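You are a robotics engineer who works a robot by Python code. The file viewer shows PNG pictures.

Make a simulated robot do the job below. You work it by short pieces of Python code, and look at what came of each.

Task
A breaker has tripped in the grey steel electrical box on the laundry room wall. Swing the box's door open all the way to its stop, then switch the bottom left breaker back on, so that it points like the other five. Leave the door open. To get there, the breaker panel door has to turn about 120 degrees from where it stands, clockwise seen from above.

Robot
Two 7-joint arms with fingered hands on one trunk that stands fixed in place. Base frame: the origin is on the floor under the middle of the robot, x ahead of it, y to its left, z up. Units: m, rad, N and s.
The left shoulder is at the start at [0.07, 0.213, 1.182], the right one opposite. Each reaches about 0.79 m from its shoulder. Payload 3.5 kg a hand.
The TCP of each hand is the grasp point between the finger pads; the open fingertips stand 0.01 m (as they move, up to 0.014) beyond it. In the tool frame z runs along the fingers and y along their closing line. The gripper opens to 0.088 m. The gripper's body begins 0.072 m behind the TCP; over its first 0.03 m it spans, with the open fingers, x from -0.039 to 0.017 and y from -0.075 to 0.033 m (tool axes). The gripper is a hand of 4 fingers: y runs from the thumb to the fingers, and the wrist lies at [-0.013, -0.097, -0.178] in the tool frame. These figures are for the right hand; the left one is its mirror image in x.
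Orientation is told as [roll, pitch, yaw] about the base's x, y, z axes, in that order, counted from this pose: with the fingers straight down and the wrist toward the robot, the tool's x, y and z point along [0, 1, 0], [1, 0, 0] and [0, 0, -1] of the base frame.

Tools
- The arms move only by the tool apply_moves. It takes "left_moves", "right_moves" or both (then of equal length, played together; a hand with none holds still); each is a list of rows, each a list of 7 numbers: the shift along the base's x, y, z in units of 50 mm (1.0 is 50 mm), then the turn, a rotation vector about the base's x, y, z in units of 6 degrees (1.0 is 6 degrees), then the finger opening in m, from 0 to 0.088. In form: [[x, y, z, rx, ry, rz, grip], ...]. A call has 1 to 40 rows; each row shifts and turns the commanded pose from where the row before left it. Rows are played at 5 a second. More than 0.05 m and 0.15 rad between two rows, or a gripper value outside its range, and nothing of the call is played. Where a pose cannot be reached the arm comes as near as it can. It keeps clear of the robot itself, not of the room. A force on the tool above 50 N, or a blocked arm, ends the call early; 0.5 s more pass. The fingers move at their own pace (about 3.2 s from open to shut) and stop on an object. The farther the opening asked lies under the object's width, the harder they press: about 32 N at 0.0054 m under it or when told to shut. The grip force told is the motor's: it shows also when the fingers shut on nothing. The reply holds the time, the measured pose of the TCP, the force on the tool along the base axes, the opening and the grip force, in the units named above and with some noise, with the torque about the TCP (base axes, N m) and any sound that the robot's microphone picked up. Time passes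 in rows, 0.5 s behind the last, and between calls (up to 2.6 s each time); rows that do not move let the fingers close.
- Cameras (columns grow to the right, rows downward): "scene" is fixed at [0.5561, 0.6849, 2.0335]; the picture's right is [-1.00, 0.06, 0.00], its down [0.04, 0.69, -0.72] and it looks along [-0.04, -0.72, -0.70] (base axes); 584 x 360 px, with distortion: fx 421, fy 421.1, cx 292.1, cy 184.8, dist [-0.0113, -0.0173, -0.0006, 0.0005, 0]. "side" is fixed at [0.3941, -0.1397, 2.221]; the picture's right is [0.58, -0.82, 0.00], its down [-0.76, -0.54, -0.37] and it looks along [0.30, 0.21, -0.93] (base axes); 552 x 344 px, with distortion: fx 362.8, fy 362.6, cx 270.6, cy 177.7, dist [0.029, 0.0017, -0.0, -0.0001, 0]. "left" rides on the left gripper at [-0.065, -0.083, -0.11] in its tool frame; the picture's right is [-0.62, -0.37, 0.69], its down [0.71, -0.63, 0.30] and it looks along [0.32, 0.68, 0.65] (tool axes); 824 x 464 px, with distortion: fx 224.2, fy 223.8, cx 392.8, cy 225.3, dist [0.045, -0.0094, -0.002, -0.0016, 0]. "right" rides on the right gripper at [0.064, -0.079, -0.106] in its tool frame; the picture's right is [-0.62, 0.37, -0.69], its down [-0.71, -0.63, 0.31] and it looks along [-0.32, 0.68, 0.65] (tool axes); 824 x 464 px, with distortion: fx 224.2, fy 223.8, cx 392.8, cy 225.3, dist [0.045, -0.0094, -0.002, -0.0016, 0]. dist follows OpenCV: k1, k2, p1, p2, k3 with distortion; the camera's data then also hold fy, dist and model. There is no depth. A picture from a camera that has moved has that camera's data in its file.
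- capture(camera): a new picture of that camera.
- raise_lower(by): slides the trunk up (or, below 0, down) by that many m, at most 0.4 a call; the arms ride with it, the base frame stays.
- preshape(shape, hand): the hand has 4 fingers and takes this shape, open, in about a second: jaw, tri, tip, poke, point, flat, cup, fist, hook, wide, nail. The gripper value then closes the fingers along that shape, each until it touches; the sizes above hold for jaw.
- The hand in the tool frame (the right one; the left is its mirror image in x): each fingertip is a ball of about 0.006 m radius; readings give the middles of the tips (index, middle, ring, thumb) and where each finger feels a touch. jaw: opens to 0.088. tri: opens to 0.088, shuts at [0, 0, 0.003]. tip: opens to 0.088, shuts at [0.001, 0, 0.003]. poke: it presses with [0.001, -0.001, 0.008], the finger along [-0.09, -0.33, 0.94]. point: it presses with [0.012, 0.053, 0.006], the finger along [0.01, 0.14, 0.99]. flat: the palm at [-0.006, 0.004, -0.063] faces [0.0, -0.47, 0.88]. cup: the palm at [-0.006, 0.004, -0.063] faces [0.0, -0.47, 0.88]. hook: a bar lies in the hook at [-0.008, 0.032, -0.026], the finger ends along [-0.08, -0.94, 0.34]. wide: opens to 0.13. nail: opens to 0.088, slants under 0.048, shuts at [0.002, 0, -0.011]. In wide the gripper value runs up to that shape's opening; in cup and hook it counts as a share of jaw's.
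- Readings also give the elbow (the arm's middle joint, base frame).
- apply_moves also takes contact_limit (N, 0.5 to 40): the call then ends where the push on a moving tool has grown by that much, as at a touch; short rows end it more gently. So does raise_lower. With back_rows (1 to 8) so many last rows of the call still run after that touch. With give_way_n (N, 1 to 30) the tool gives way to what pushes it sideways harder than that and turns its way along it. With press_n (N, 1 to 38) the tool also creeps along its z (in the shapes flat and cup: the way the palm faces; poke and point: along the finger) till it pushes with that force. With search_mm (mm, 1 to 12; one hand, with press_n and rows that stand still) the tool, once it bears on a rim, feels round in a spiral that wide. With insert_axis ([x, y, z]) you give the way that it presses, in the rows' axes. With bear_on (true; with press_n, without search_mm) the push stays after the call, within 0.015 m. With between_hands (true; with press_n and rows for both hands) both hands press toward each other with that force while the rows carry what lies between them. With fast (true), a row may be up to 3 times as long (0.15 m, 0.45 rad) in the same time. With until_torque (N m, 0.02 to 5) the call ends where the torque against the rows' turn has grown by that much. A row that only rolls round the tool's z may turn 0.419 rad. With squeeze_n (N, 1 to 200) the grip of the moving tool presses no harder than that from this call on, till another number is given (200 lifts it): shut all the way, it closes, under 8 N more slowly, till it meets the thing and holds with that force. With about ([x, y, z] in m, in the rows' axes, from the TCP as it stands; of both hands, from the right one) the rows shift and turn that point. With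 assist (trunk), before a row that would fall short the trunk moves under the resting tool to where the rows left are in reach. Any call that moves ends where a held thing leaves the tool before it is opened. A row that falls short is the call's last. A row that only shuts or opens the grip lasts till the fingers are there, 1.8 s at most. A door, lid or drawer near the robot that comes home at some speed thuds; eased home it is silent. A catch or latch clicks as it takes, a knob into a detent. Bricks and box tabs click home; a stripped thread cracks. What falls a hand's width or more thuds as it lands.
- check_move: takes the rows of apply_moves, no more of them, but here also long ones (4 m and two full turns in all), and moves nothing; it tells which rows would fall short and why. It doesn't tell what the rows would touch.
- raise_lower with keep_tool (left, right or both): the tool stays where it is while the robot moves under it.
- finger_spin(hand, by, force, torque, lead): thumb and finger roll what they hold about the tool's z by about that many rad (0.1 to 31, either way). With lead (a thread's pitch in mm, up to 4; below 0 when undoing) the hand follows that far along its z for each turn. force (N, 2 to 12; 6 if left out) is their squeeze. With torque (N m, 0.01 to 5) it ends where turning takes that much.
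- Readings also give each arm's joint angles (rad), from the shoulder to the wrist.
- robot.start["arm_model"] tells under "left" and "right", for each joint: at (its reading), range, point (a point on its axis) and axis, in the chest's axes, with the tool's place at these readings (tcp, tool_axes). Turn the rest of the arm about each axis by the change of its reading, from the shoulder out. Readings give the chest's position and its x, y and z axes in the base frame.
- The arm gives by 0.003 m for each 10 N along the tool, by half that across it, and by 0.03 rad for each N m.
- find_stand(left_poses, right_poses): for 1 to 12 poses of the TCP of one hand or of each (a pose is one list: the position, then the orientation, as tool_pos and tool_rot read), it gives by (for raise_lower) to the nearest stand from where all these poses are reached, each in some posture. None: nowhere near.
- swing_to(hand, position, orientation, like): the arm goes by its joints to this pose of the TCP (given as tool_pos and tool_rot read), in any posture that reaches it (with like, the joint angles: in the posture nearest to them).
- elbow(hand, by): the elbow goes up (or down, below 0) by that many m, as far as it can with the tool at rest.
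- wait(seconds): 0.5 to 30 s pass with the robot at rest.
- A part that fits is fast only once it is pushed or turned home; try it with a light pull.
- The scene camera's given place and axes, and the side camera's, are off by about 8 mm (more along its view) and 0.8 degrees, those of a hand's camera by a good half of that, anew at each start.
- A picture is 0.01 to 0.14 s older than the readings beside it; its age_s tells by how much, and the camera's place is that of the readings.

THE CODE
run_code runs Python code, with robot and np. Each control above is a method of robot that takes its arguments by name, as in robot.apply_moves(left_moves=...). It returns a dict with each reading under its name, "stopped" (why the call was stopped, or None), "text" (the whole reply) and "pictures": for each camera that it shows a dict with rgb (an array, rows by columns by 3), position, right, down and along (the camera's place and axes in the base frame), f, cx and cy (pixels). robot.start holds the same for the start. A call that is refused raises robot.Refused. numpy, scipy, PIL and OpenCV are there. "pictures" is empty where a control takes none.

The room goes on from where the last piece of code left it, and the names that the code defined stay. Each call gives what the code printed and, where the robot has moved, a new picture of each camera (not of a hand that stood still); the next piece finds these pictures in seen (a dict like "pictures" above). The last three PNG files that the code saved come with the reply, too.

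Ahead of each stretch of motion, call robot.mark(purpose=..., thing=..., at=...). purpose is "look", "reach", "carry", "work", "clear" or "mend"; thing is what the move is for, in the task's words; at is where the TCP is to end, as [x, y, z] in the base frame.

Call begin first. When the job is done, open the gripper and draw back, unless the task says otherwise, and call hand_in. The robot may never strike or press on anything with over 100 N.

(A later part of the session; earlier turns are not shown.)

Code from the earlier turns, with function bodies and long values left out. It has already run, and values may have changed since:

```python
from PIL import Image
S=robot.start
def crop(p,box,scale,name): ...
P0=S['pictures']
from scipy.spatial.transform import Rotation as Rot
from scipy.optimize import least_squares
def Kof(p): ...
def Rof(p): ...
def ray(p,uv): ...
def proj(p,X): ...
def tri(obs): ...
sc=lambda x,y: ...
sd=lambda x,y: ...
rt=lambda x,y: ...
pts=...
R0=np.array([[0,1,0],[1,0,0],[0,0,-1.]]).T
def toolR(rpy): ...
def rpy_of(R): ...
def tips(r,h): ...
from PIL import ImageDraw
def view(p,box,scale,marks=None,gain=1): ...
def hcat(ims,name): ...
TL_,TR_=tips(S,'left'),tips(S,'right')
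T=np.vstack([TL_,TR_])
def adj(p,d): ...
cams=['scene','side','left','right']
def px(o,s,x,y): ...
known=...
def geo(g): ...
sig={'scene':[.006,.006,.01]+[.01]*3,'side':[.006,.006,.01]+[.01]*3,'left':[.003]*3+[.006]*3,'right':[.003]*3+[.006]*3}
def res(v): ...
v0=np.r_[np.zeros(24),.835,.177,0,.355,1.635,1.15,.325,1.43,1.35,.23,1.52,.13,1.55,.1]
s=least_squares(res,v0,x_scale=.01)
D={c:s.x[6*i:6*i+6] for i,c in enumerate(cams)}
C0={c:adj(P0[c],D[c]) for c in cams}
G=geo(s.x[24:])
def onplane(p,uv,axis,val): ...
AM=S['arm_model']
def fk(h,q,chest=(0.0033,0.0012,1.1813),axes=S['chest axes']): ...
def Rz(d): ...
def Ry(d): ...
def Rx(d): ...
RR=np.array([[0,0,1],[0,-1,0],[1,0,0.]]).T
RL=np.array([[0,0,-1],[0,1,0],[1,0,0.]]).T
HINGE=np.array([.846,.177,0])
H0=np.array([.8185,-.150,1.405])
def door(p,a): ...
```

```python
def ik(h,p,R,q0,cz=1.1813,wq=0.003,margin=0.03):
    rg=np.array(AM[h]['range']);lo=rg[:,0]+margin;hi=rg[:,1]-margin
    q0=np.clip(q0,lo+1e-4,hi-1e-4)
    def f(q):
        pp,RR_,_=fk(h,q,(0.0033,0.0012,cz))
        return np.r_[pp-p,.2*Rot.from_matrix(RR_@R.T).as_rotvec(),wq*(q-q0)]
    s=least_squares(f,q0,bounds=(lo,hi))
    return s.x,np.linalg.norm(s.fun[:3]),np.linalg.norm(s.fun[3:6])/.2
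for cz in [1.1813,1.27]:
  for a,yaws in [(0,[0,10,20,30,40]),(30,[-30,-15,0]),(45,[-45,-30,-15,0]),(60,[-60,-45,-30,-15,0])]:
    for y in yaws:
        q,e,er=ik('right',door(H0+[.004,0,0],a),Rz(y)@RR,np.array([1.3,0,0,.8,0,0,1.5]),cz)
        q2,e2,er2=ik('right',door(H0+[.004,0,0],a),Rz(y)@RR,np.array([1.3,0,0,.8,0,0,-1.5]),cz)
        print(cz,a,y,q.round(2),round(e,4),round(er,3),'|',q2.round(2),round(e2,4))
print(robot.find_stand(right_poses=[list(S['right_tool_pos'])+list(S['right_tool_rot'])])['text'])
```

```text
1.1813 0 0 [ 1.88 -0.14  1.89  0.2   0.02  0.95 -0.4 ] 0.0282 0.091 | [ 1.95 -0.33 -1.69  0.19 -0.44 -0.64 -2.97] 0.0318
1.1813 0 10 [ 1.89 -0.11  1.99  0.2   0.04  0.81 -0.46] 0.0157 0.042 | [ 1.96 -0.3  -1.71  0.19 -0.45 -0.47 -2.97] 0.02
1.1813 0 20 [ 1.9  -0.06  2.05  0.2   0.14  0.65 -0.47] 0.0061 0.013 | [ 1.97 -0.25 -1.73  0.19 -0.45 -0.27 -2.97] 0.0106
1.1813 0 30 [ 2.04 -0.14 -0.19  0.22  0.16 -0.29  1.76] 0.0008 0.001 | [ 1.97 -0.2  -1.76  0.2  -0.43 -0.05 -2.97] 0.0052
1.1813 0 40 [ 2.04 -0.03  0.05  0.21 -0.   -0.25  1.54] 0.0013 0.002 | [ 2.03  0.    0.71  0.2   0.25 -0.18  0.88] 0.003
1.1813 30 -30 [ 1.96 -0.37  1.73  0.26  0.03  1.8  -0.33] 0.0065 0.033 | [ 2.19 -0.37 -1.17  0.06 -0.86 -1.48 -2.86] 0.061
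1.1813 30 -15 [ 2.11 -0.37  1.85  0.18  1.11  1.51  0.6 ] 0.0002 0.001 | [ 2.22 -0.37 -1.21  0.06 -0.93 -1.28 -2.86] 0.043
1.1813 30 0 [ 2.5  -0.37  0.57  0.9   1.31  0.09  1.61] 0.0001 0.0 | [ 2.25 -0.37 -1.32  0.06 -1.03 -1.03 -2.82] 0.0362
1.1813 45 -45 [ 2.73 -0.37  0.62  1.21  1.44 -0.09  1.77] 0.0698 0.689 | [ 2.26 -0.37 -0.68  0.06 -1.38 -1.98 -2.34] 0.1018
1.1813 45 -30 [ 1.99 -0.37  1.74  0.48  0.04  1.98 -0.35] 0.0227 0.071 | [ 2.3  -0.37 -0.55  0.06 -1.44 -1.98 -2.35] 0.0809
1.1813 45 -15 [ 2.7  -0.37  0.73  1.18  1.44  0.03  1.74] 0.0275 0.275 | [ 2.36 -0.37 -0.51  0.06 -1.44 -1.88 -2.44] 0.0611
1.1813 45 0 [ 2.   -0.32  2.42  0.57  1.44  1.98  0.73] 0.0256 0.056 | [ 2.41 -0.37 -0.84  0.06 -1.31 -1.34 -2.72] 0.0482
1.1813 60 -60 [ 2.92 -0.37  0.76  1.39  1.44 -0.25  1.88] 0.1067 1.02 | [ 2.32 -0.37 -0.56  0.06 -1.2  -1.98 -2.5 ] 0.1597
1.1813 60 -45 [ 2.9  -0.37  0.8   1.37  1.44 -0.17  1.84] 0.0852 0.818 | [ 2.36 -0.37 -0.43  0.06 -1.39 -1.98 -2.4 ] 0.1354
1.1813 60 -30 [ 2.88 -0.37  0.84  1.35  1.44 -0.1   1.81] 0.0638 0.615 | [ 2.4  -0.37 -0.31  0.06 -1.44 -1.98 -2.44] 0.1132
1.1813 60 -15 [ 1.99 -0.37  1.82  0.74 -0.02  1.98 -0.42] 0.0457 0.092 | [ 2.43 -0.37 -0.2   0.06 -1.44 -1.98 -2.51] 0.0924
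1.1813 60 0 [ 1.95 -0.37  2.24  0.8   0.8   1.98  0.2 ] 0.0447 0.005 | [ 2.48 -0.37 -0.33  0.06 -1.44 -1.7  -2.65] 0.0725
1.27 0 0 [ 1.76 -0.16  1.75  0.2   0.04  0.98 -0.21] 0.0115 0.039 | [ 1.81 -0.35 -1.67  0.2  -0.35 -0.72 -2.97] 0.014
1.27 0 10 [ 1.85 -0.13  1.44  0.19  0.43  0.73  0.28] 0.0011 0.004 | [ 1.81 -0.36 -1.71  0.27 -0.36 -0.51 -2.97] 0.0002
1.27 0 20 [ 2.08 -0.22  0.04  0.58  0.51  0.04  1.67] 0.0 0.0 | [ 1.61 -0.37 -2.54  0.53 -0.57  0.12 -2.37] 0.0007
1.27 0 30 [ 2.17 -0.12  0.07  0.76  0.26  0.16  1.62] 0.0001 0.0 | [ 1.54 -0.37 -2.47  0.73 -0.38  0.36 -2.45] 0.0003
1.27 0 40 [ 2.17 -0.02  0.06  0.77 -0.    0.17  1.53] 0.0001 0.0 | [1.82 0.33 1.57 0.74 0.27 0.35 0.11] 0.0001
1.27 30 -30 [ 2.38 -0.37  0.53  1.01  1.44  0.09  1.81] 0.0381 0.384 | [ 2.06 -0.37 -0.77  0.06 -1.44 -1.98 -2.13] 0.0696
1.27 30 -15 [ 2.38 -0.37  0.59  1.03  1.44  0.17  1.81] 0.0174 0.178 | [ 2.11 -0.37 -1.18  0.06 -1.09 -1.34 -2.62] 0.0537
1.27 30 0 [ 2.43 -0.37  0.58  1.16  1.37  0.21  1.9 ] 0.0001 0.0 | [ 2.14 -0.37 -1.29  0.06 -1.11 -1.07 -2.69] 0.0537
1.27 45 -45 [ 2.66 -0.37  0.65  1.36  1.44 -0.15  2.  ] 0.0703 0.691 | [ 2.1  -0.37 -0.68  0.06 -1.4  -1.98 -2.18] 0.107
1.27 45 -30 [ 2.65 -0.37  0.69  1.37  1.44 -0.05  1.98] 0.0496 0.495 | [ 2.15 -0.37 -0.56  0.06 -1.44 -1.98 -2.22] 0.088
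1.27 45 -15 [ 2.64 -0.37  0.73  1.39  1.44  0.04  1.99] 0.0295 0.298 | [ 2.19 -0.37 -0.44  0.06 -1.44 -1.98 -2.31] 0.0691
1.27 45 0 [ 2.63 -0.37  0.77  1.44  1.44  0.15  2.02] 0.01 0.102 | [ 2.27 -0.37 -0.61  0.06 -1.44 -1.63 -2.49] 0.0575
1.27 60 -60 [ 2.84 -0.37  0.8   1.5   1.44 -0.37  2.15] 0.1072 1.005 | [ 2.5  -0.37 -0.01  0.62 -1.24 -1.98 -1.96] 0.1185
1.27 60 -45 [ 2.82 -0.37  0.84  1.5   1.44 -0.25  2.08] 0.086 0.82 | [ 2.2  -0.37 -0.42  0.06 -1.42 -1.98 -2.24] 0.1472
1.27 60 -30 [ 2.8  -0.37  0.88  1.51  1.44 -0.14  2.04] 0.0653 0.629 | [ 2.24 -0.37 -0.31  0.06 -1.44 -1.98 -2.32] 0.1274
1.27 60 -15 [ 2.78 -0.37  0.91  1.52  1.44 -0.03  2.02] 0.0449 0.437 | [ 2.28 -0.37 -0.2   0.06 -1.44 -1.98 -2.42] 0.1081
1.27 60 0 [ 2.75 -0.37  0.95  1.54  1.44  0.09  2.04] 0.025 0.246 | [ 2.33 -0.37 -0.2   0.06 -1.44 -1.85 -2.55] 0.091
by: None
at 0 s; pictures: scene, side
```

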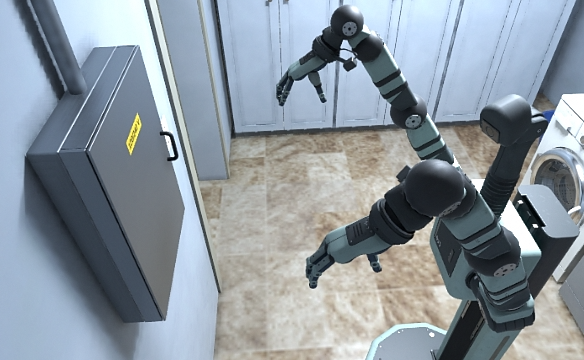

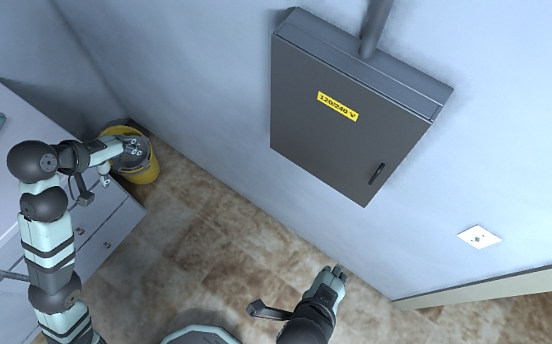

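```python
def rows_from(p0,R0_,poses):
    out=[];p=np.array(p0,float);R=R0_
    for P,Q,g in poses:
        out.append([float(x) for x in list((np.array(P)-p)/.05)+list(np.degrees(Rot.from_matrix(Q@R.T).as_rotvec())/6)+[g]])
        p=np.array(P,float);R=Q
    return out
def cur(r,h):return np.array(r[h+'_tool_pos']),toolR(r[h+'_tool_rot'])
def RRp(y,p=6):return Rz(y)@Ry(-p)@RR
def inner(a,r,z,off=.012):return door([HINGE[0]+off,HINGE[1]-r,z],a)
dz=np.array([0,0,-.09])
H0=np.array([.8185,-.150,1.403])
way=[(np.array([.76,-.16,1.403]),RRp(12),.03),(H0+[.005,0,0],RRp(12),.03)]
for a in [10,20,30,35]: way.append((door(H0+[.005,0,0],a),RRp(12-a*.4),0))
way+= [(way[-1][0]+[-.04,-.01,0],RRp(10),.03),(np.array([.59,-.15,1.38]),RRp(50),0),(inner(35,.325,1.36,.05),RRp(95),0)]
for a in [35,50,65,80,95,105,115,120,124]:
    way.append((inner(a,.325,1.36-.07*(a-35)/85),RRp(100-8*(a-35)/85,0),0))
r=robot.check_move(right_moves=rows_from(*cur(S,'right'),[(p+dz,R,g) for p,R,g in way]))
print(r['text']);print([k for k in r])
q=np.array([1.8,-.1,1.4,.4,.4,.7,.2])
for p,R,g in way:
    q,e,er=ik('right',p,R,q,1.271);print(p.round(3),q.round(2),round(e,4),round(er,3))
```

```text
every row is in reach
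right fingertips at the last pose, as now bent (base frame): [[0.617, 0.352, 1.202], [0.618, 0.353, 1.188], [0.618, 0.35, 1.174], [0.518, 0.348, 1.197]]
['stopped', 'text', 'every row is in reach', 'right fingertips at the last pose, as now bent (base frame)', 'pictures']
[ 0.76  -0.16   1.403] [1.85 0.34 1.54 1.14 0.5  1.2  0.44] 0.0001 0.0
[ 0.824 -0.15   1.403] [1.81 0.03 1.47 0.5  0.27 0.87 0.26] 0.0002 0.0
[ 0.767 -0.141  1.403] [1.81 0.23 1.59 1.01 0.43 1.27 0.34] 0.0001 0.0
[ 0.713 -0.123  1.403] [1.74 0.27 1.77 1.26 0.51 1.58 0.3 ] 0.0 0.0
[ 0.663 -0.095  1.403] [1.66 0.22 1.89 1.41 0.51 1.85 0.21] 0.0 0.0
[ 0.64  -0.078  1.403] [1.65 0.17 1.91 1.45 0.5  1.97 0.18] 0.0 0.0
[ 0.6   -0.088  1.403] [1.53 0.35 2.06 1.82 0.51 1.92 0.08] 0.0 0.0
[ 0.59 -0.15  1.38] [1.34 0.99 2.23 2.1  0.46 0.82 0.14] 0.0001 0.0
[ 0.701 -0.118  1.36 ] [ 1.58  0.56  1.91  0.83  0.35 -0.71 -0.16] 0.0002 0.002
[ 0.669 -0.096  1.36 ] [ 1.64  0.6   1.86  0.95  0.42 -0.72 -0.19] 0.0 0.0
[ 0.605 -0.041  1.348] [ 1.52  0.76  1.93  1.49  0.34 -0.34 -0.07] 0.0 0.0
[0.557 0.029 1.335] [ 1.48  0.72  1.92  1.76  0.3  -0.03 -0.02] 0.0 0.0
[0.528 0.109 1.323] [ 1.46  0.55  1.88  1.83  0.26  0.24 -0.02] 0.0 0.0
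[0.521 0.193 1.311] [ 1.46  0.29  1.82  1.71  0.2   0.41 -0.08] 0.0 0.0
[0.529 0.25  1.302] [ 1.47  0.1   1.78  1.52  0.14  0.43 -0.12] 0.0 0.0
[0.546 0.303 1.294] [ 1.48 -0.1   1.75  1.25  0.09  0.38 -0.16] 0.0 0.0
[0.559 0.329 1.29 ] [ 1.49 -0.21  1.74  1.06  0.07  0.32 -0.17] 0.0 0.0
[0.57  0.349 1.287] [ 1.49 -0.32  1.73  0.88  0.05  0.24 -0.18] 0.0 0.0
at 0 s; pictures: scene, side
```

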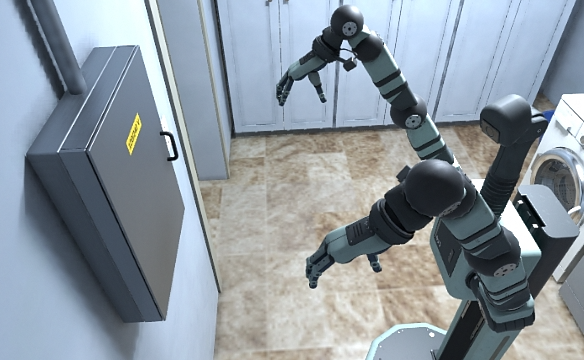

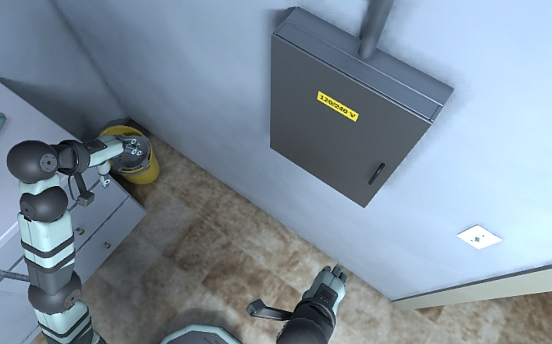

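```python
robot.mark(purpose='reach',thing="the box's door handle",at=[.8235,-.150,1.403])
r=robot.raise_lower(by=0.09,keep_tool='both');print(r['text']);last=r
from scipy.interpolate import CubicSpline
from scipy.spatial.transform import RotationSpline
def path(keys,n=None,vmax=.035,wmax=.125,ease=.3):
    "smooth path through key poses (p,R,grip); keys[0] is the present pose"
    P=np.array([k[0] for k in keys],float);Rs=Rot.from_matrix(np.array([k[1] for k in keys]));g=[k[2] for k in keys]
    d=[max(np.linalg.norm(P[i+1]-P[i])/vmax,(Rs[i+1]*Rs[i].inv()).magnitude()/wmax,1e-3) for i in range(len(keys)-1)]
    t=np.r_[0,np.cumsum(d)];cs=CubicSpline(t,P,bc_type='natural')
    rv=np.array([(Rs[i]*Rs[0].inv()).as_rotvec() for i in range(len(keys))]);rs=CubicSpline(t,rv,bc_type='natural')
    if n is None:n=int(np.ceil(t[-1]*1.05))+3
    w=np.minimum(1,np.minimum(np.arange(1,n+1),np.arange(n,0,-1))*ease);u=np.cumsum(w)/w.sum()*t[-1]
    return [(cs(x),(Rot.from_rotvec(rs(x))*Rs[0]).as_matrix(),float(np.interp(x,t,g))) for x in u]
def lim(rows):
    a=np.array(rows);return len(a),round(np.linalg.norm(a[:,:3],axis=1).max()*.05,4),round(np.radians(np.linalg.norm(a[:,3:6],axis=1).max()*6),3)
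pr,Rr=cur(last,'right');pl,Rl=cur(last,'left')
PRE=np.array([.780,-.154,1.403])
pa=path([(pr,Rr,.088),(PRE,RRp(12),.034)])
rr=rows_from(pr,Rr,pa);print(lim(rr))
LP=np.array([.395,.315,1.4932])
la=path([(pl,Rl,.088),(LP,Rl,.088)],n=len(pa));lr=rows_from(pl,Rl,la)
print(robot.check_move(right_moves=rr,left_moves=lr)['text'])
print(robot.check_move(right_moves=rows_from(pr,Rr,way),left_moves=rows_from(pl,Rl,[(LP,Rl,.088)]*len(way)))['text'])
```

```text
time: 3.8
left_tool_pos: [0.4711, 0.3078, 1.4938]
left_tool_rot: [-0.001, 0.001, 0.001]
left_contact_force: [0.1, 0.3, -0.5]
left_wrist_torque: [0.0, 0.02, -0.01]
left_finger_gap: 0.0877
left_grip_force: 0.2
left_shape: jaw
left_fingertips: [[-0.0051, 0.0485, 0.0019], [0.0084, 0.0498, 0.003], [0.0227, 0.0501, -0.0001], [-0.0009, -0.05, 0.0008]]
left_joint angles: [2.967, 0.248, 0.33, 0.965, 1.211, -1.134, -1.122]
left_elbow: [0.1477, 0.2754, 1.5505]
right_tool_pos: [0.4983, -0.1762, 1.4931]
right_tool_rot: [0.0, 0.002, 0.001]
right_contact_force: [-0.1, 0.8, 0.3]
right_wrist_torque: [0.02, 0.02, 0.05]
right_finger_gap: 0.0878
right_grip_force: 0.0
right_shape: jaw
right_fingertips: [[0.0048, 0.0493, 0.0025], [-0.0097, 0.0503, 0.0027], [-0.0225, 0.0495, 0.001], [0.0009, -0.0498, 0.0006]]
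right_joint angles: [2.967, 0.04, 0.374, 1.066, 0.846, -1.169, -0.571]
right_elbow: [0.1494, -0.2159, 1.5585]
trunk travel left (down, up): [-0.835, 0.005]
chest position: [0.0034, 0.0012, 1.2711]
chest axes: [[1.0, 0.0, -0.0024], [0.0, 1.0, -0.0006], [0.0024, 0.0006, 1.0]]
(21, np.float64(0.0159), np.float64(0.11))
left hand would fall short: row 8, 10, 12, 14, 16, 18, 20 (row 8: joint 1, 5 at its end (1 is at the shoulder); short by 0.006 m and 0.0 rad; the last pose is in reach with the trunk moved by -0.1 m; with assist the robot looks for a place from which the rows are in reach)
left fingertips at the last pose, as now bent (base frame): [[0.442, 0.31, 1.492], [0.443, 0.324, 1.491], [0.443, 0.338, 1.494], [0.343, 0.315, 1.493]]
right fingertips at the last pose, as now bent (base frame): [[0.79, -0.203, 1.409], [0.792, -0.203, 1.395], [0.791, -0.203, 1.381], [0.769, -0.106, 1.404]]
left hand would fall short: row 1, 2, 3, 4, 5, 6, 7, 8, 9, 10, 11, 12, 13, 14, 15, 16, 17, 18 (row 1: joint 1, 5 at its end (1 is at the shoulder); short by 0.055 m and 0.0 rad; the last pose is in reach with the trunk moved by -0.1 m; with assist the robot looks for a place from which the rows are in reach)
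left fingertips at the last pose, as now bent (base frame): [[0.442, 0.31, 1.491], [0.443, 0.324, 1.49], [0.443, 0.338, 1.493], [0.343, 0.315, 1.492]]
right fingertips at the last pose, as now bent (base frame): [[0.618, 0.351, 1.292], [0.619, 0.352, 1.278], [0.619, 0.349, 1.264], [0.519, 0.347, 1.287]]
at 4 s; pictures: scene, side
```

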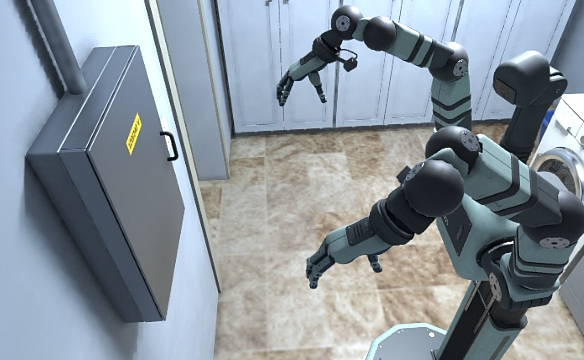

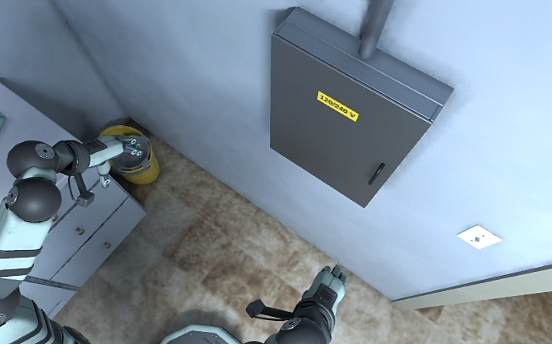

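```python
def RLp(y,p=0):return Rz(y)@Ry(-p)@RL
for LP,LR in [((.42,.31,1.47),RLp(-70)),((.42,.31,1.47),RLp(-60,0)),((.42,.31,1.47),RLp(-70,10))]:
    la=path([(pl,Rl,.088),(np.array(LP),LR,.088)],n=len(pa));lr=rows_from(pl,Rl,la);print(lim(lr))
    print(robot.check_move(right_moves=rr,left_moves=lr)['text'])
    q=np.array(last['left_joint angles'])
    for p,R,g in la: q,e,er=ik('left',p,R,q,1.271)
    print(q.round(2),e,fk('left',q,(0.003,0,1.271))[2][3])
    print(robot.check_move(left_moves=lr+rows_from(LP,LR,[(np.array([.48,.15,1.4]),RLp(-60),0),(np.array([.82,.01,1.31]),RLp(-50),0)]))['text'])
```

```text
(21, np.float64(0.003), np.float64(0.086))
every row is in reach
left fingertips at the last pose, as now bent (base frame): [[0.466, 0.324, 1.475], [0.467, 0.324, 1.461], [0.466, 0.327, 1.447], [0.372, 0.291, 1.47]]
right fingertips at the last pose, as now bent (base frame): [[0.79, -0.203, 1.409], [0.792, -0.203, 1.395], [0.791, -0.203, 1.381], [0.769, -0.106, 1.404]]
[ 2.88  1.67  1.25  2.01  0.86 -0.34  0.29] 1.7477510795692012e-06 [0.0786178  0.50878871 1.26788706]
every row is in reach
left fingertips at the last pose, as now bent (base frame): [[0.858, 0.039, 1.315], [0.859, 0.039, 1.301], [0.857, 0.042, 1.287], [0.781, -0.024, 1.31]]
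(21, np.float64(0.003), np.float64(0.088))
every row is in reach
left fingertips at the last pose, as now bent (base frame): [[0.462, 0.332, 1.475], [0.464, 0.332, 1.461], [0.462, 0.334, 1.447], [0.376, 0.283, 1.47]]
right fingertips at the last pose, as now bent (base frame): [[0.79, -0.203, 1.409], [0.792, -0.203, 1.395], [0.791, -0.203, 1.381], [0.769, -0.106, 1.404]]
[ 2.93  1.67  1.28  2.13  0.97 -0.13  0.4 ] 1.7034552322321672e-06 [0.07771883 0.50881671 1.26813064]
every row is in reach
left fingertips at the last pose, as now bent (base frame): [[0.858, 0.039, 1.315], [0.859, 0.039, 1.301], [0.857, 0.042, 1.287], [0.781, -0.024, 1.31]]
(21, np.float64(0.003), np.float64(0.095))
every row is in reach
left fingertips at the last pose, as now bent (base frame): [[0.465, 0.325, 1.475], [0.467, 0.322, 1.461], [0.467, 0.323, 1.447], [0.372, 0.291, 1.47]]
right fingertips at the last pose, as now bent (base frame): [[0.79, -0.203, 1.409], [0.792, -0.203, 1.395], [0.791, -0.203, 1.381], [0.769, -0.106, 1.404]]
[ 2.85  1.77  1.19  2.1   0.69 -0.26  0.38] 1.7018828386887665e-06 [0.07100819 0.50699333 1.23727706]
every row is in reach
left fingertips at the last pose, as now bent (base frame): [[0.858, 0.039, 1.315], [0.859, 0.039, 1.301], [0.857, 0.042, 1.287], [0.781, -0.024, 1.31]]
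at 4 s; pictures: scene, side
```

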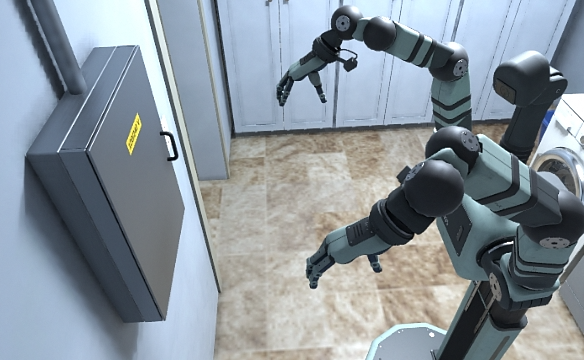

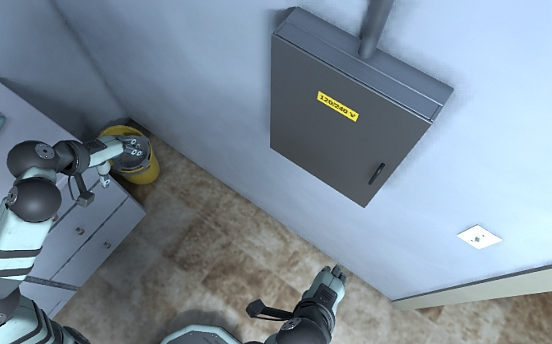

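```python
LP,LR=np.array([.42,.31,1.47]),RLp(-70)
la=path([(pl,Rl,.088),(LP,LR,.088)],n=len(pa));lr=rows_from(pl,Rl,la)
robot.mark(purpose='reach',thing="the box's door handle",at=[.8235,-.150,1.403])
r=robot.apply_moves(right_moves=rr,left_moves=lr);print(r['text']);last=r;R1=r
print(r['pictures'].keys())
```

```text
time: 9.1
left_tool_pos: [0.4185, 0.3084, 1.4698]
left_tool_rot: [-1.567, -0.003, 0.344]
left_contact_force: [-0.2, 0.1, -0.7]
left_wrist_torque: [-0.01, 0.01, 0.0]
left_finger_gap: 0.0877
left_grip_force: 0.0
left_shape: jaw
left_fingertips: [[-0.0051, 0.0485, 0.0019], [0.0084, 0.0498, 0.003], [0.0227, 0.0501, -0.0001], [-0.0009, -0.05, 0.0008]]
left_joint angles: [2.667, 1.663, 1.459, 2.025, 0.846, -0.349, 0.305]
left_elbow: [0.0725, 0.5111, 1.2691]
right_tool_pos: [0.7775, -0.155, 1.4039]
right_tool_rot: [1.675, -0.002, -1.366]
right_contact_force: [0.7, 0.2, 0.8]
right_wrist_torque: [0.01, 0.02, -0.01]
right_finger_gap: 0.0329
right_grip_force: 0.0
right_shape: jaw
right_fingertips: [[0.0047, 0.0226, 0.0043], [-0.0091, 0.0224, 0.0032], [-0.0225, 0.0252, -0.0006], [0.0002, -0.0241, 0.0027]]
right_joint angles: [2.115, 0.058, 0.918, 0.899, 0.857, 0.768, 1.213]
right_elbow: [0.3319, -0.2067, 1.41]
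left joints allow a turn about the tool's z of: [1.92, -1.047]
right joints allow a turn about the tool's z of: [3.491, -4.189]
trunk travel left (down, up): [-0.835, 0.005]
chest position: [0.0036, 0.0023, 1.2712]
chest axes: [[1.0, 0.0, -0.0027], [0.0, 1.0, -0.0014], [0.0027, 0.0014, 1.0]]
dict_keys([])
at 9 s; pictures: scene, right, left, side
```

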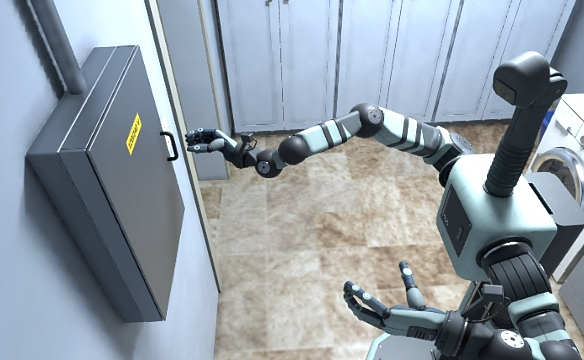

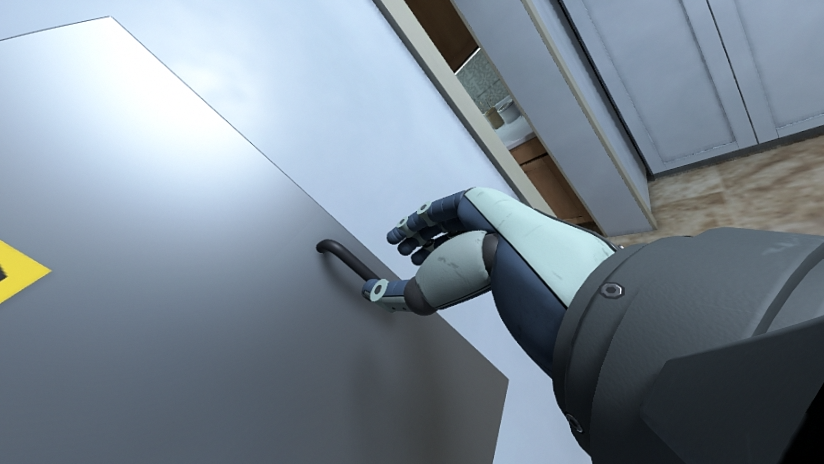

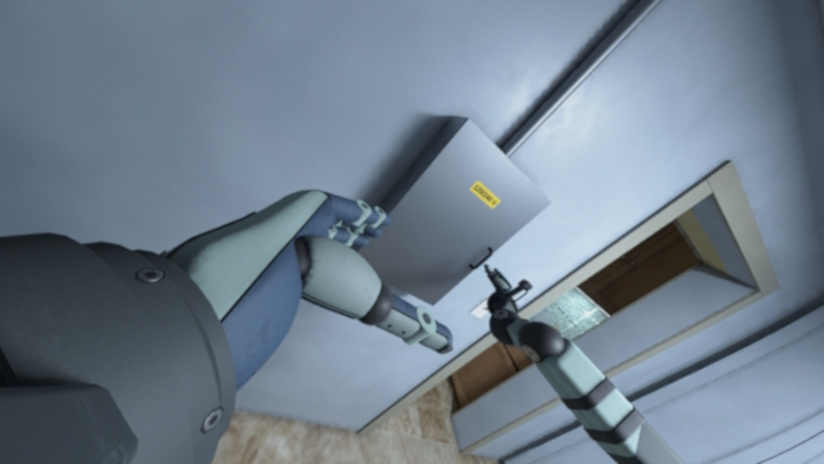

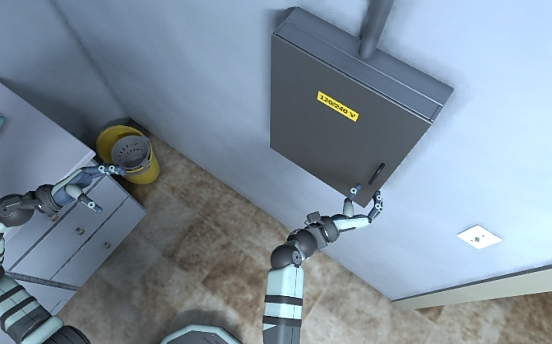

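```python
P1=dict(seen)
C1={c:adj(P1[c],D[c]) for c in cams}
T=tips(last,'right');M=np.vstack([T,list(G.values()),[.8185,-.15,1.423],[.8185,-.15,1.397],[.8185,-.15,1.37]])
hcat([view(P1['scene'],(150,110,230,175),9,proj(C1['scene'],M)),view(P1['side'],(330,150,400,230),9,proj(C1['side'],M),1.4)],'a.png')
view(P1['right'],(0,0,560,420),3,proj(C1['right'],M)).save('b.png')
view(P1['left'],(400,100,570,320),5,proj(C1['left'],M)).save('c.png')
```

```text
at 9 s; pictures: a.png, b.png, c.png
```

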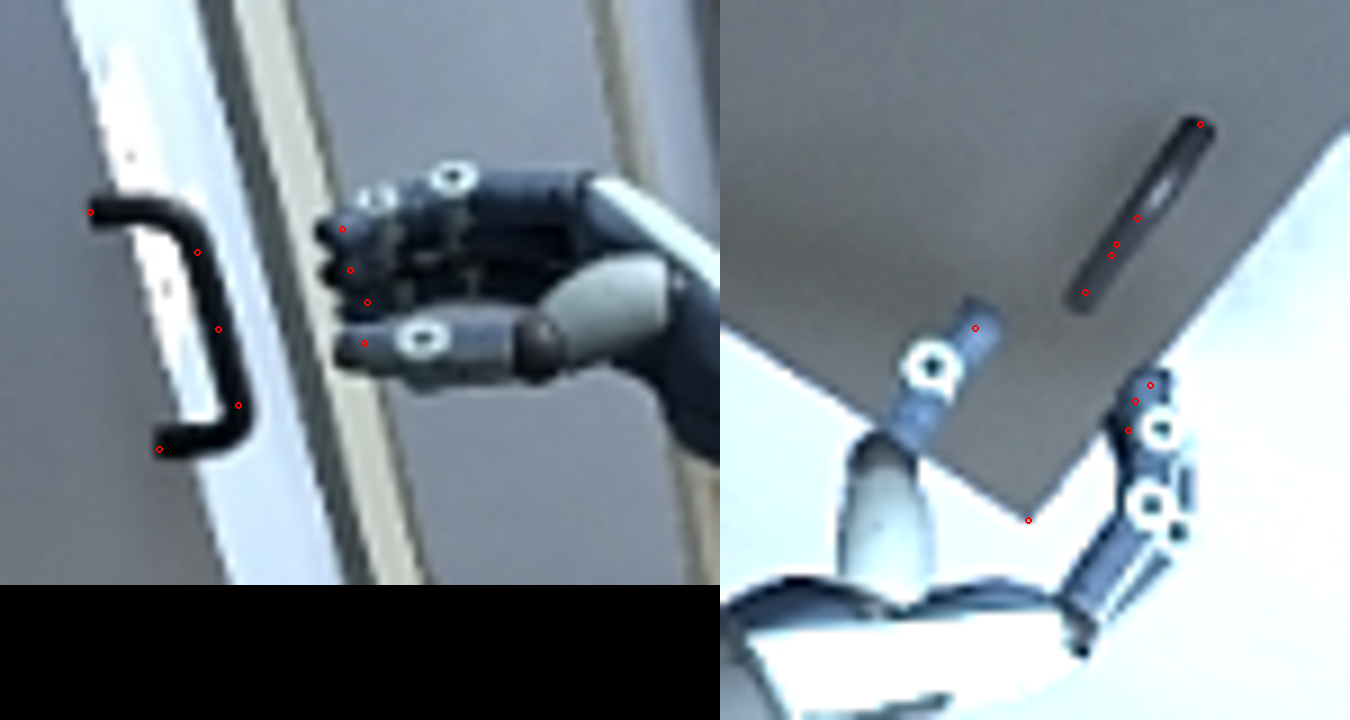

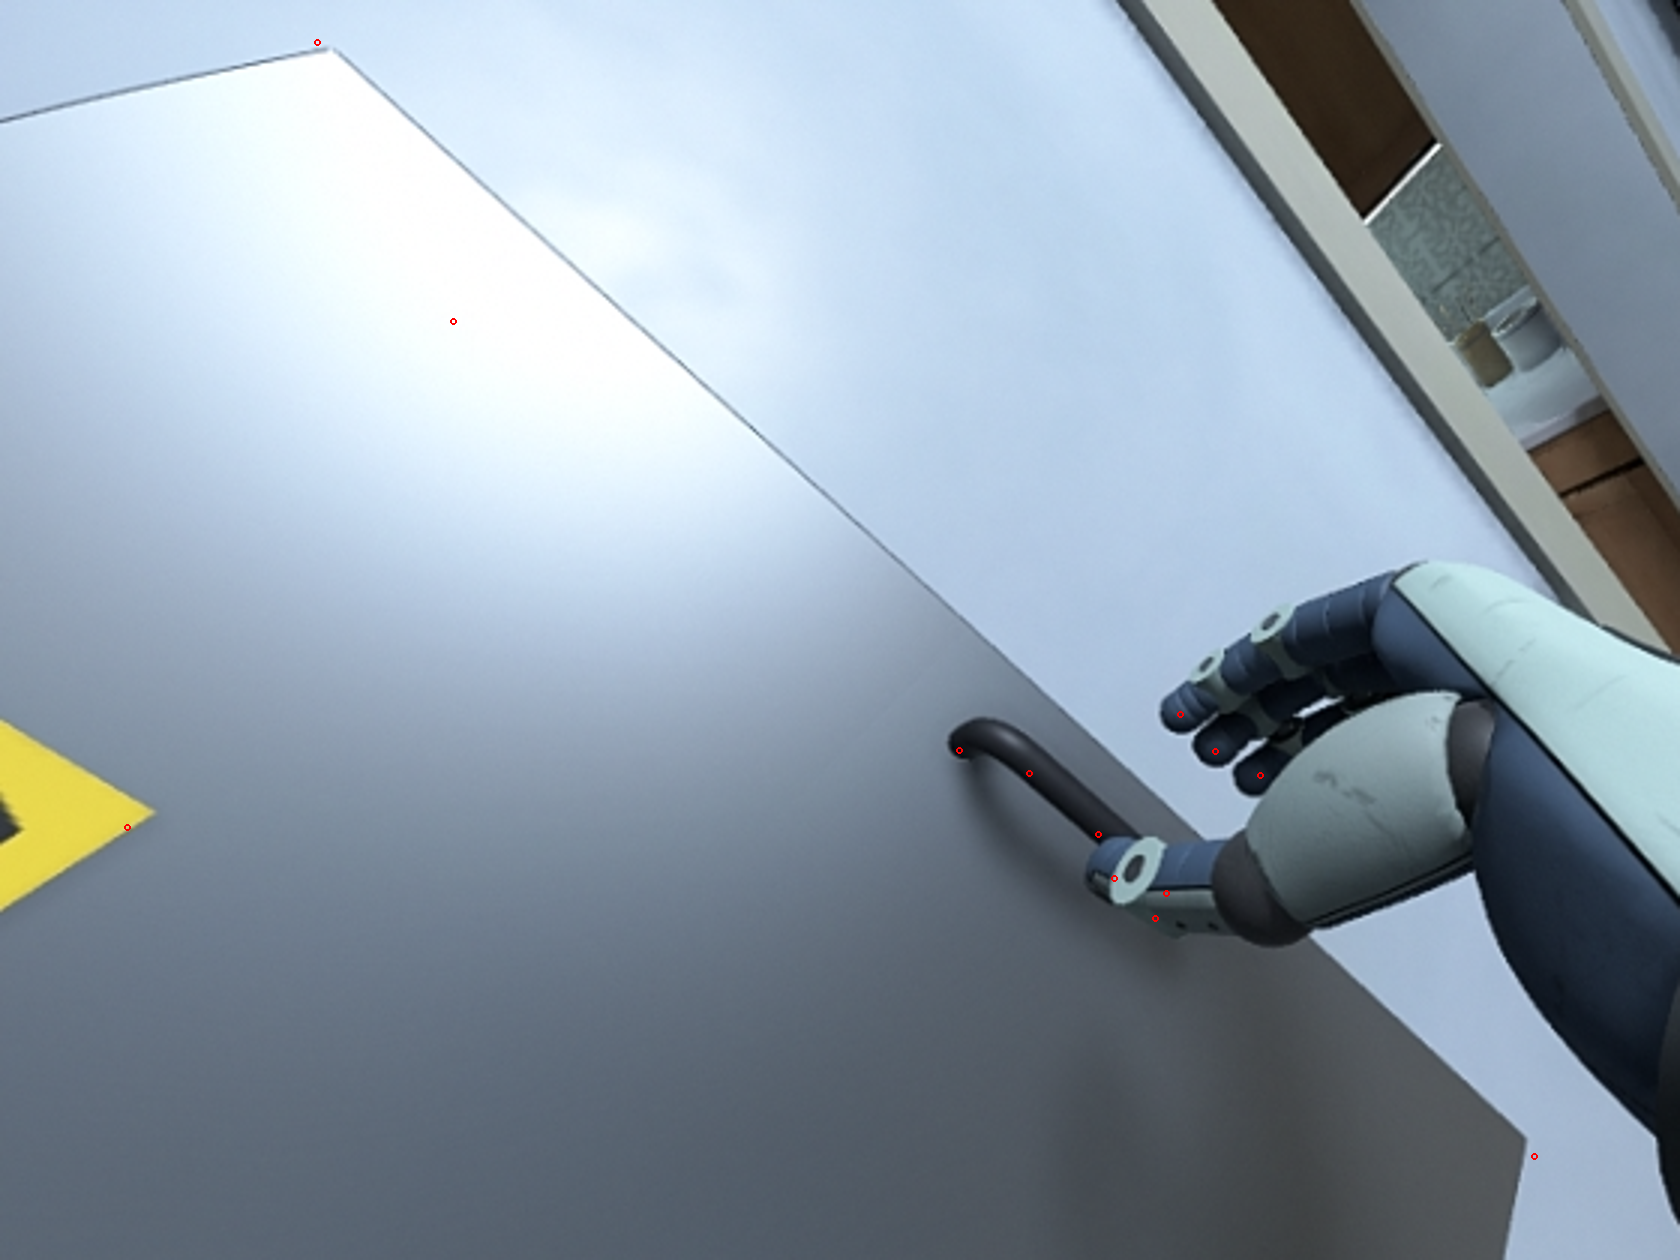

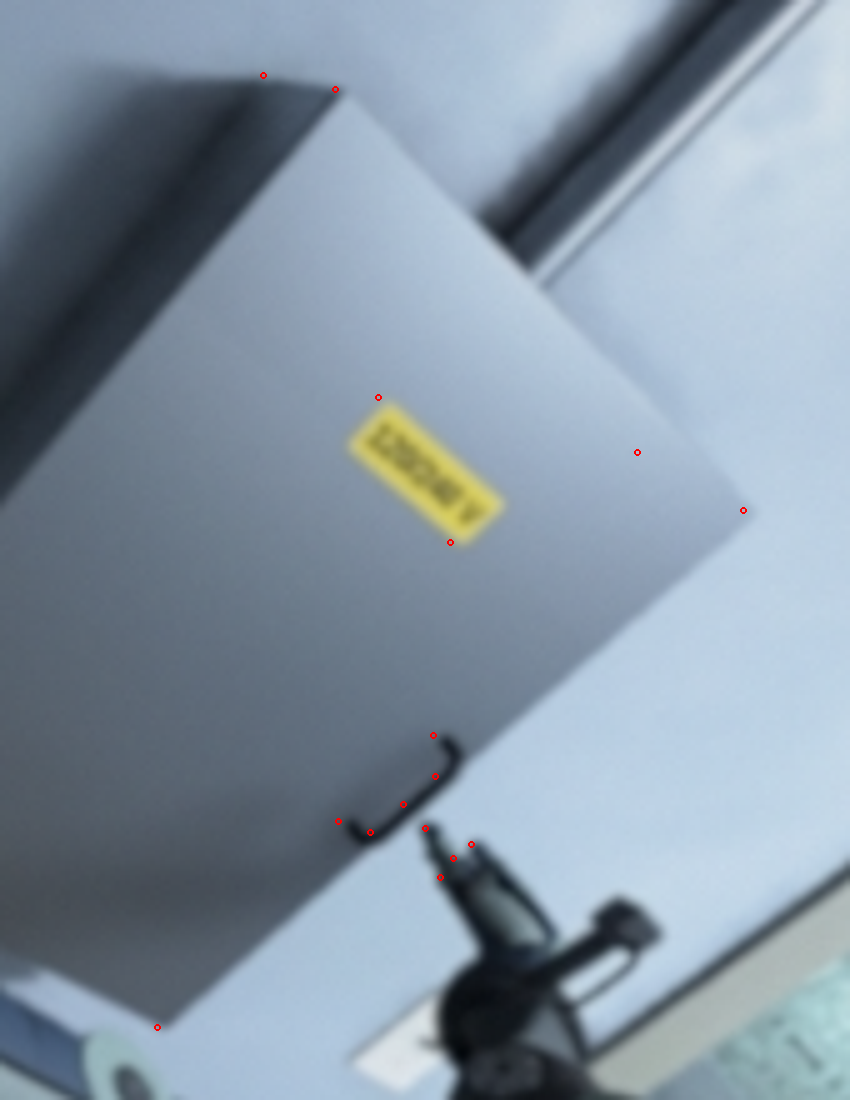

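```python
OBS=[(c,P0[c],k,uv,(3 if (k=='Hbot' and c=='side') else .7)) for k,o in pts.items() for c,uv in o]
OBS+=[(c,P0[c],X,uv,s_) for c,X,uv,s_ in known]
for k,q in dict(TR=(331,50),BR=(1527,1139),Htop=(963,744),lblBR=(156,812)).items(): OBS.append(('right',P1['right'],k,px((0,0),3,*q),1.5))
for k,q in dict(TL=(345,90),TR=(755,513),BR=(164,1031),Htop=(443,739),Hbot=(350,823),lblBR=(464,547),lblTL=(390,400)).items(): OBS.append(('left',P1['left'],k,px((400,100),5,*q),.8))
for i,q in enumerate([(335,231),(340,269),(355,302),(355,348)]): OBS.append(('scene',P1['scene'],T[i],px((150,110),9,*q),.8))
for i,q in [(0,(428,391)),(3,(257,322))]: OBS.append(('side',P1['side'],T[i],px((330,150),9,*q),.7))
for i,q in enumerate([(1181,711),(1215,746),(1254,774)]): OBS.append(('right',P1['right'],T[i],px((0,0),3,*q),1.5))
OBS.append(('left',P1['left'],T[3],px((400,100),5,431,832),1.))
def res2(v):
    Dd={c:v[6*i:6*i+6] for i,c in enumerate(cams)};G=geo(v[24:]);r=[]
    for c in cams: r+=list(Dd[c]/sig[c])
    for c,p,k,uv,s_ in OBS:
        r+=list((proj(adj(p,Dd[c]),G[k] if isinstance(k,str) else k)[0]-uv)/s_)
    return np.array(r)
s=least_squares(res2,s.x,x_scale=.01)
print(s.cost,len(s.fun));print(s.x[:24].reshape(4,6).round(4));print(s.x[24:].round(4))
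print(np.sqrt(np.diag(np.linalg.inv(s.jac.T@s.jac)))[24:].round(4));print(s.fun.round(1))
D={c:s.x[6*i:6*i+6] for i,c in enumerate(cams)};G=geo(s.x[24:]);print(G)
C0={c:adj(P0[c],D[c]) for c in cams};C1={c:adj(P1[c],D[c]) for c in cams}
print(onplane(C0['scene'],sc(697,505),1,G['Htop'][1]),onplane(C1['right'],px((0,0),3,1070,792),1,G['Htop'][1]))
```

```text
40.96129150386663 152
[[-0.0067 -0.002   0.0037 -0.0111  0.0159 -0.011 ]
 [ 0.      0.0009  0.0036 -0.0114 -0.0044  0.0066]
 [ 0.0001  0.0025 -0.0036 -0.0055  0.0011 -0.0001]
 [-0.0021  0.0008 -0.0135  0.0087  0.0004  0.006 ]]
[0.8425 0.1765 0.0002 0.3557 1.6467 1.1523 0.3269 1.4393 1.3575 0.228  1.5333 0.1282 1.5644 0.0943]
[0.0011 0.0008 0.0027 0.0009 0.0007 0.0014 0.001  0.001  0.0014 0.0009 0.0008 0.0013 0.0012 0.0009]
[-1.1 -0.3  0.4 -1.1  1.6 -1.1  0.   0.1  0.4 -1.1 -0.4  0.7  0.   0.8 -1.2 -0.9  0.2 -0.  -0.7  0.3 -4.5  1.5  0.1  1.   0.3  0.7 -1.1  0.5  0.  -0.3 -0.6
  0.4 -0.1 -0.6 -0.2 -1.4  0.2 -0.4 -0.1  0.6  0.8 -0.9 -0.3  0.   0.   0.2  0.1  0.   1.   1.3 -0.9  0.   0.4 -0.9 -0.1  0.6 -0.3  0.9  1.2 -1.9  1.1 -0.2
 -0.7 -1.6  0.1 -0.3 -0.1  0.6 -0.3 -0.   0.7 -0.2  0.3 -0.5  0.9  0.4 -0.4  0.4  0.2  0.4  0.3  0.5 -0.7 -0.4  0.2  0.4 -0.  -0.5 -0.3 -0.3 -0.6  0.2 -0.1
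  0.4  0.   0.3 -0.5 -0.1  0.2 -0.6  0.7 -0.6  0.4  0.2 -1.2 -0.1  0.2  0.3 -0.  -1.4 -0.8 -0.7  0.6  0.7  0.   0.  -0.1  0.5 -0.9  0.3 -0.3 -0.2  0.5  0.3
 -0.1  0.1 -0.8  0.7 -1.1 -0.7 -0.8 -0.1  0.3  0.4  0.8  0.8  1.   0.6  0.6  0.   0.2 -1.  -0.4  0.8 -0.2  0.4 -0.   0.6  0.9 -0.5  0.1  0. ]
{'TL': array([0.84246487, 0.17645841, 1.64665536]), 'TR': array([ 0.84253633, -0.17925621,  1.64665536]), 'BL': array([0.84246487, 0.17645841, 1.15230265]), 'BR': array([ 0.84253633, -0.17925621,  1.15230265]), 'Htop': array([ 0.84253055, -0.15045964,  1.43929926]), 'Hbot': array([ 0.84253055, -0.15045964,  1.35747443]), 'lblBR': array([ 0.84251068, -0.05157542,  1.53329342]), 'lblTL': array([0.84249063, 0.04822389, 1.56441404]), 'wallTL': array([0.93677171, 0.17647736, 1.64665536]), 'wallTR': array([ 0.93684317, -0.17923727,  1.64665536])}
[ 0.81680797 -0.15045964  1.39917514] [ 0.8128361  -0.15045964  1.41263772]
at 9 s; pictures: none, as the robot has not moved
```

```python
BAR=np.array([.816,-.151,1.405]);HINGE=np.array([.845,.1765,0])
GR=BAR+.006*Rz(12)[:,0]
pr,Rr=cur(last,'right')
pa=path([(pr,Rr,.034),(GR,RRp(12),.024)],n=5)
pa+=[(GR,RRp(12),0)]*2
robot.mark(purpose='reach',thing="the box's door handle",at=GR.tolist())
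r=robot.apply_moves(right_moves=rows_from(pr,Rr,pa),squeeze_n=20);print(r['text']);last=r
cmdR=(GR,RRp(12))
```

```text
time: 12.4
left_tool_pos: [0.4199, 0.3084, 1.4693]
left_tool_rot: [-1.567, -0.001, 0.346]
left_contact_force: [-0.6, -0.8, -0.4]
left_mean force: [0.11, -0.18, -0.05]
left_wrist_torque: [-0.01, 0.01, -0.04]
left_finger_gap: 0.0877
left_grip_force: 0.0
left_shape: jaw
left_fingertips: [[-0.0051, 0.0485, 0.0019], [0.0084, 0.0498, 0.003], [0.0227, 0.0501, -0.0001], [-0.0009, -0.05, 0.0008]]
left_joint angles: [2.667, 1.665, 1.457, 2.026, 0.845, -0.347, 0.305]
left_elbow: [0.0725, 0.5111, 1.2691]
right_tool_pos: [0.8249, -0.1486, 1.4043]
right_tool_rot: [1.677, 0.007, -1.357]
right_contact_force: [1.3, 1.4, 0.2]
right_mean force: [1.26, 1.67, 0.4]
right_wrist_torque: [0.09, 0.01, -0.03]
right_finger_gap: 0.0004
right_grip_force: 20.4
right_shape: jaw
right_fingertips: [[0.0058, 0.0028, 0.0033], [-0.009, 0.0001, 0.0001], [-0.023, 0.0, 0.0004], [0.0008, -0.0035, 0.0008]]
right_touch: [[0.0061, 0.0027, -0.0055], -, [-0.0235, 0.0035, -0.0087], [0.0017, -0.0034, -0.0057]]
right_joint angles: [1.904, -0.129, 0.946, 0.311, 0.616, 0.567, 0.892]
right_elbow: [0.3476, -0.1529, 1.3513]
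right joints allow a turn about the tool's z of: [0.873, -1.571]
trunk travel left (down, up): [-0.835, 0.005]
chest position: [0.0047, 0.0027, 1.2707]
chest axes: [[1.0, 0.0003, -0.0035], [-0.0003, 1.0, -0.0024], [0.0035, 0.0024, 1.0]]
at 12 s; pictures: scene, right, side
```

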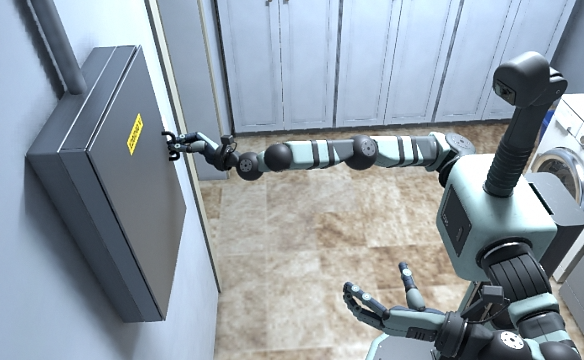

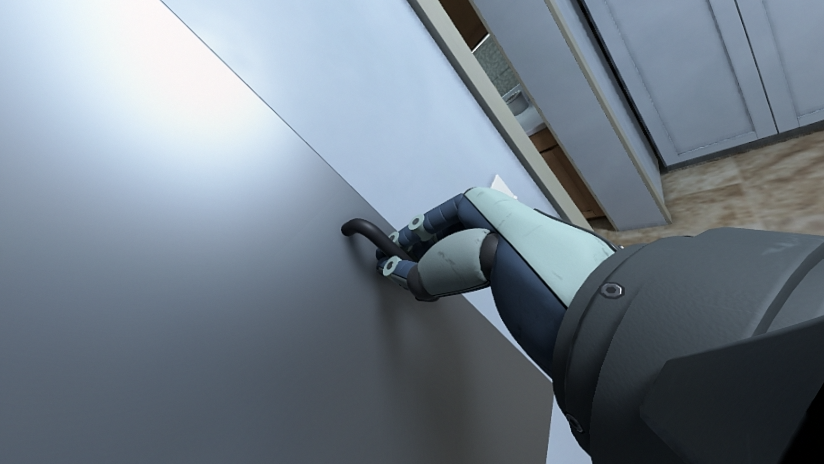

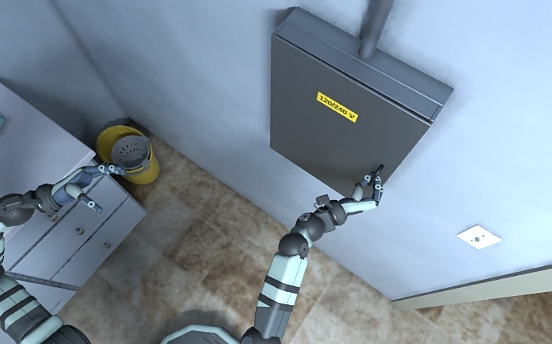

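```python
def prof(n,ease=.3):
    w=np.minimum(1,np.minimum(np.arange(1,n+1),np.arange(n,0,-1))*ease);return np.cumsum(w)/w.sum()
B0=GR-.011*Rz(12)[:,0]
pa=[]
for u in prof(14,.25):
    a=34*u;y=12-14*u
    pa.append((door(B0,a)+.011*Rz(y)[:,0],RRp(y),0))
rr=rows_from(*cmdR,pa);print(lim(rr))
c=robot.check_move(right_moves=rr);print(c['text'])
if 'every row is in reach' in c['text']:
    robot.mark(purpose='work',thing="the box's door",at=pa[-1][0].tolist())
    r=robot.apply_moves(right_moves=rr);print(r['text']);last=r;cmdR=pa[-1][:2];print(cmdR[0])
```

```text
(14, np.float64(0.0177), np.float64(0.022))
every row is in reach
right fingertips at the last pose, as now bent (base frame): [[0.647, -0.081, 1.411], [0.646, -0.078, 1.396], [0.647, -0.078, 1.382], [0.646, -0.074, 1.406]]
time: 16.6
left_tool_pos: [0.4201, 0.3083, 1.4693]
left_tool_rot: [-1.567, -0.001, 0.346]
left_contact_force: [0.1, -0.6, 0.9]
left_wrist_torque: [0.02, 0.0, -0.04]
left_finger_gap: 0.0877
left_grip_force: 0.0
left_shape: jaw
left_fingertips: [[-0.0051, 0.0485, 0.0019], [0.0084, 0.0498, 0.003], [0.0227, 0.0501, -0.0001], [-0.0009, -0.05, 0.0008]]
left_joint angles: [2.665, 1.665, 1.457, 2.023, 0.845, -0.349, 0.304]
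left_elbow: [0.0725, 0.5111, 1.2691]
right_tool_pos: [0.6439, -0.0772, 1.4037]
right_tool_rot: [1.677, 0.001, -1.605]
right_contact_force: [0.2, 1.1, 0.8]
right_wrist_torque: [0.01, -0.05, -0.05]
right_finger_gap: 0.0
right_grip_force: 19.6
right_shape: jaw
right_fingertips: [[0.0056, 0.0025, 0.0029], [-0.009, 0.0001, 0.0001], [-0.0232, -0.0021, -0.0009], [0.0008, -0.0035, 0.0008]]
right_touch: [[0.0075, 0.0048, -0.0103], -, [-0.024, 0.0019, -0.0098], [0.0012, -0.0041, -0.0061]]
right_joint angles: [1.712, 0.208, 1.751, 1.478, 0.152, 1.948, -0.038]
right_elbow: [0.3618, -0.2476, 1.3177]
right joints allow a turn about the tool's z of: [1.745, -1.92]
trunk travel left (down, up): [-0.835, 0.005]
chest position: [0.0041, 0.0026, 1.271]
chest axes: [[1.0, -0.0001, -0.0031], [0.0001, 1.0, -0.002], [0.0031, 0.002, 1.0]]
[ 0.64417961 -0.07730407  1.405     ]
at 17 s; pictures: scene, right, side
```

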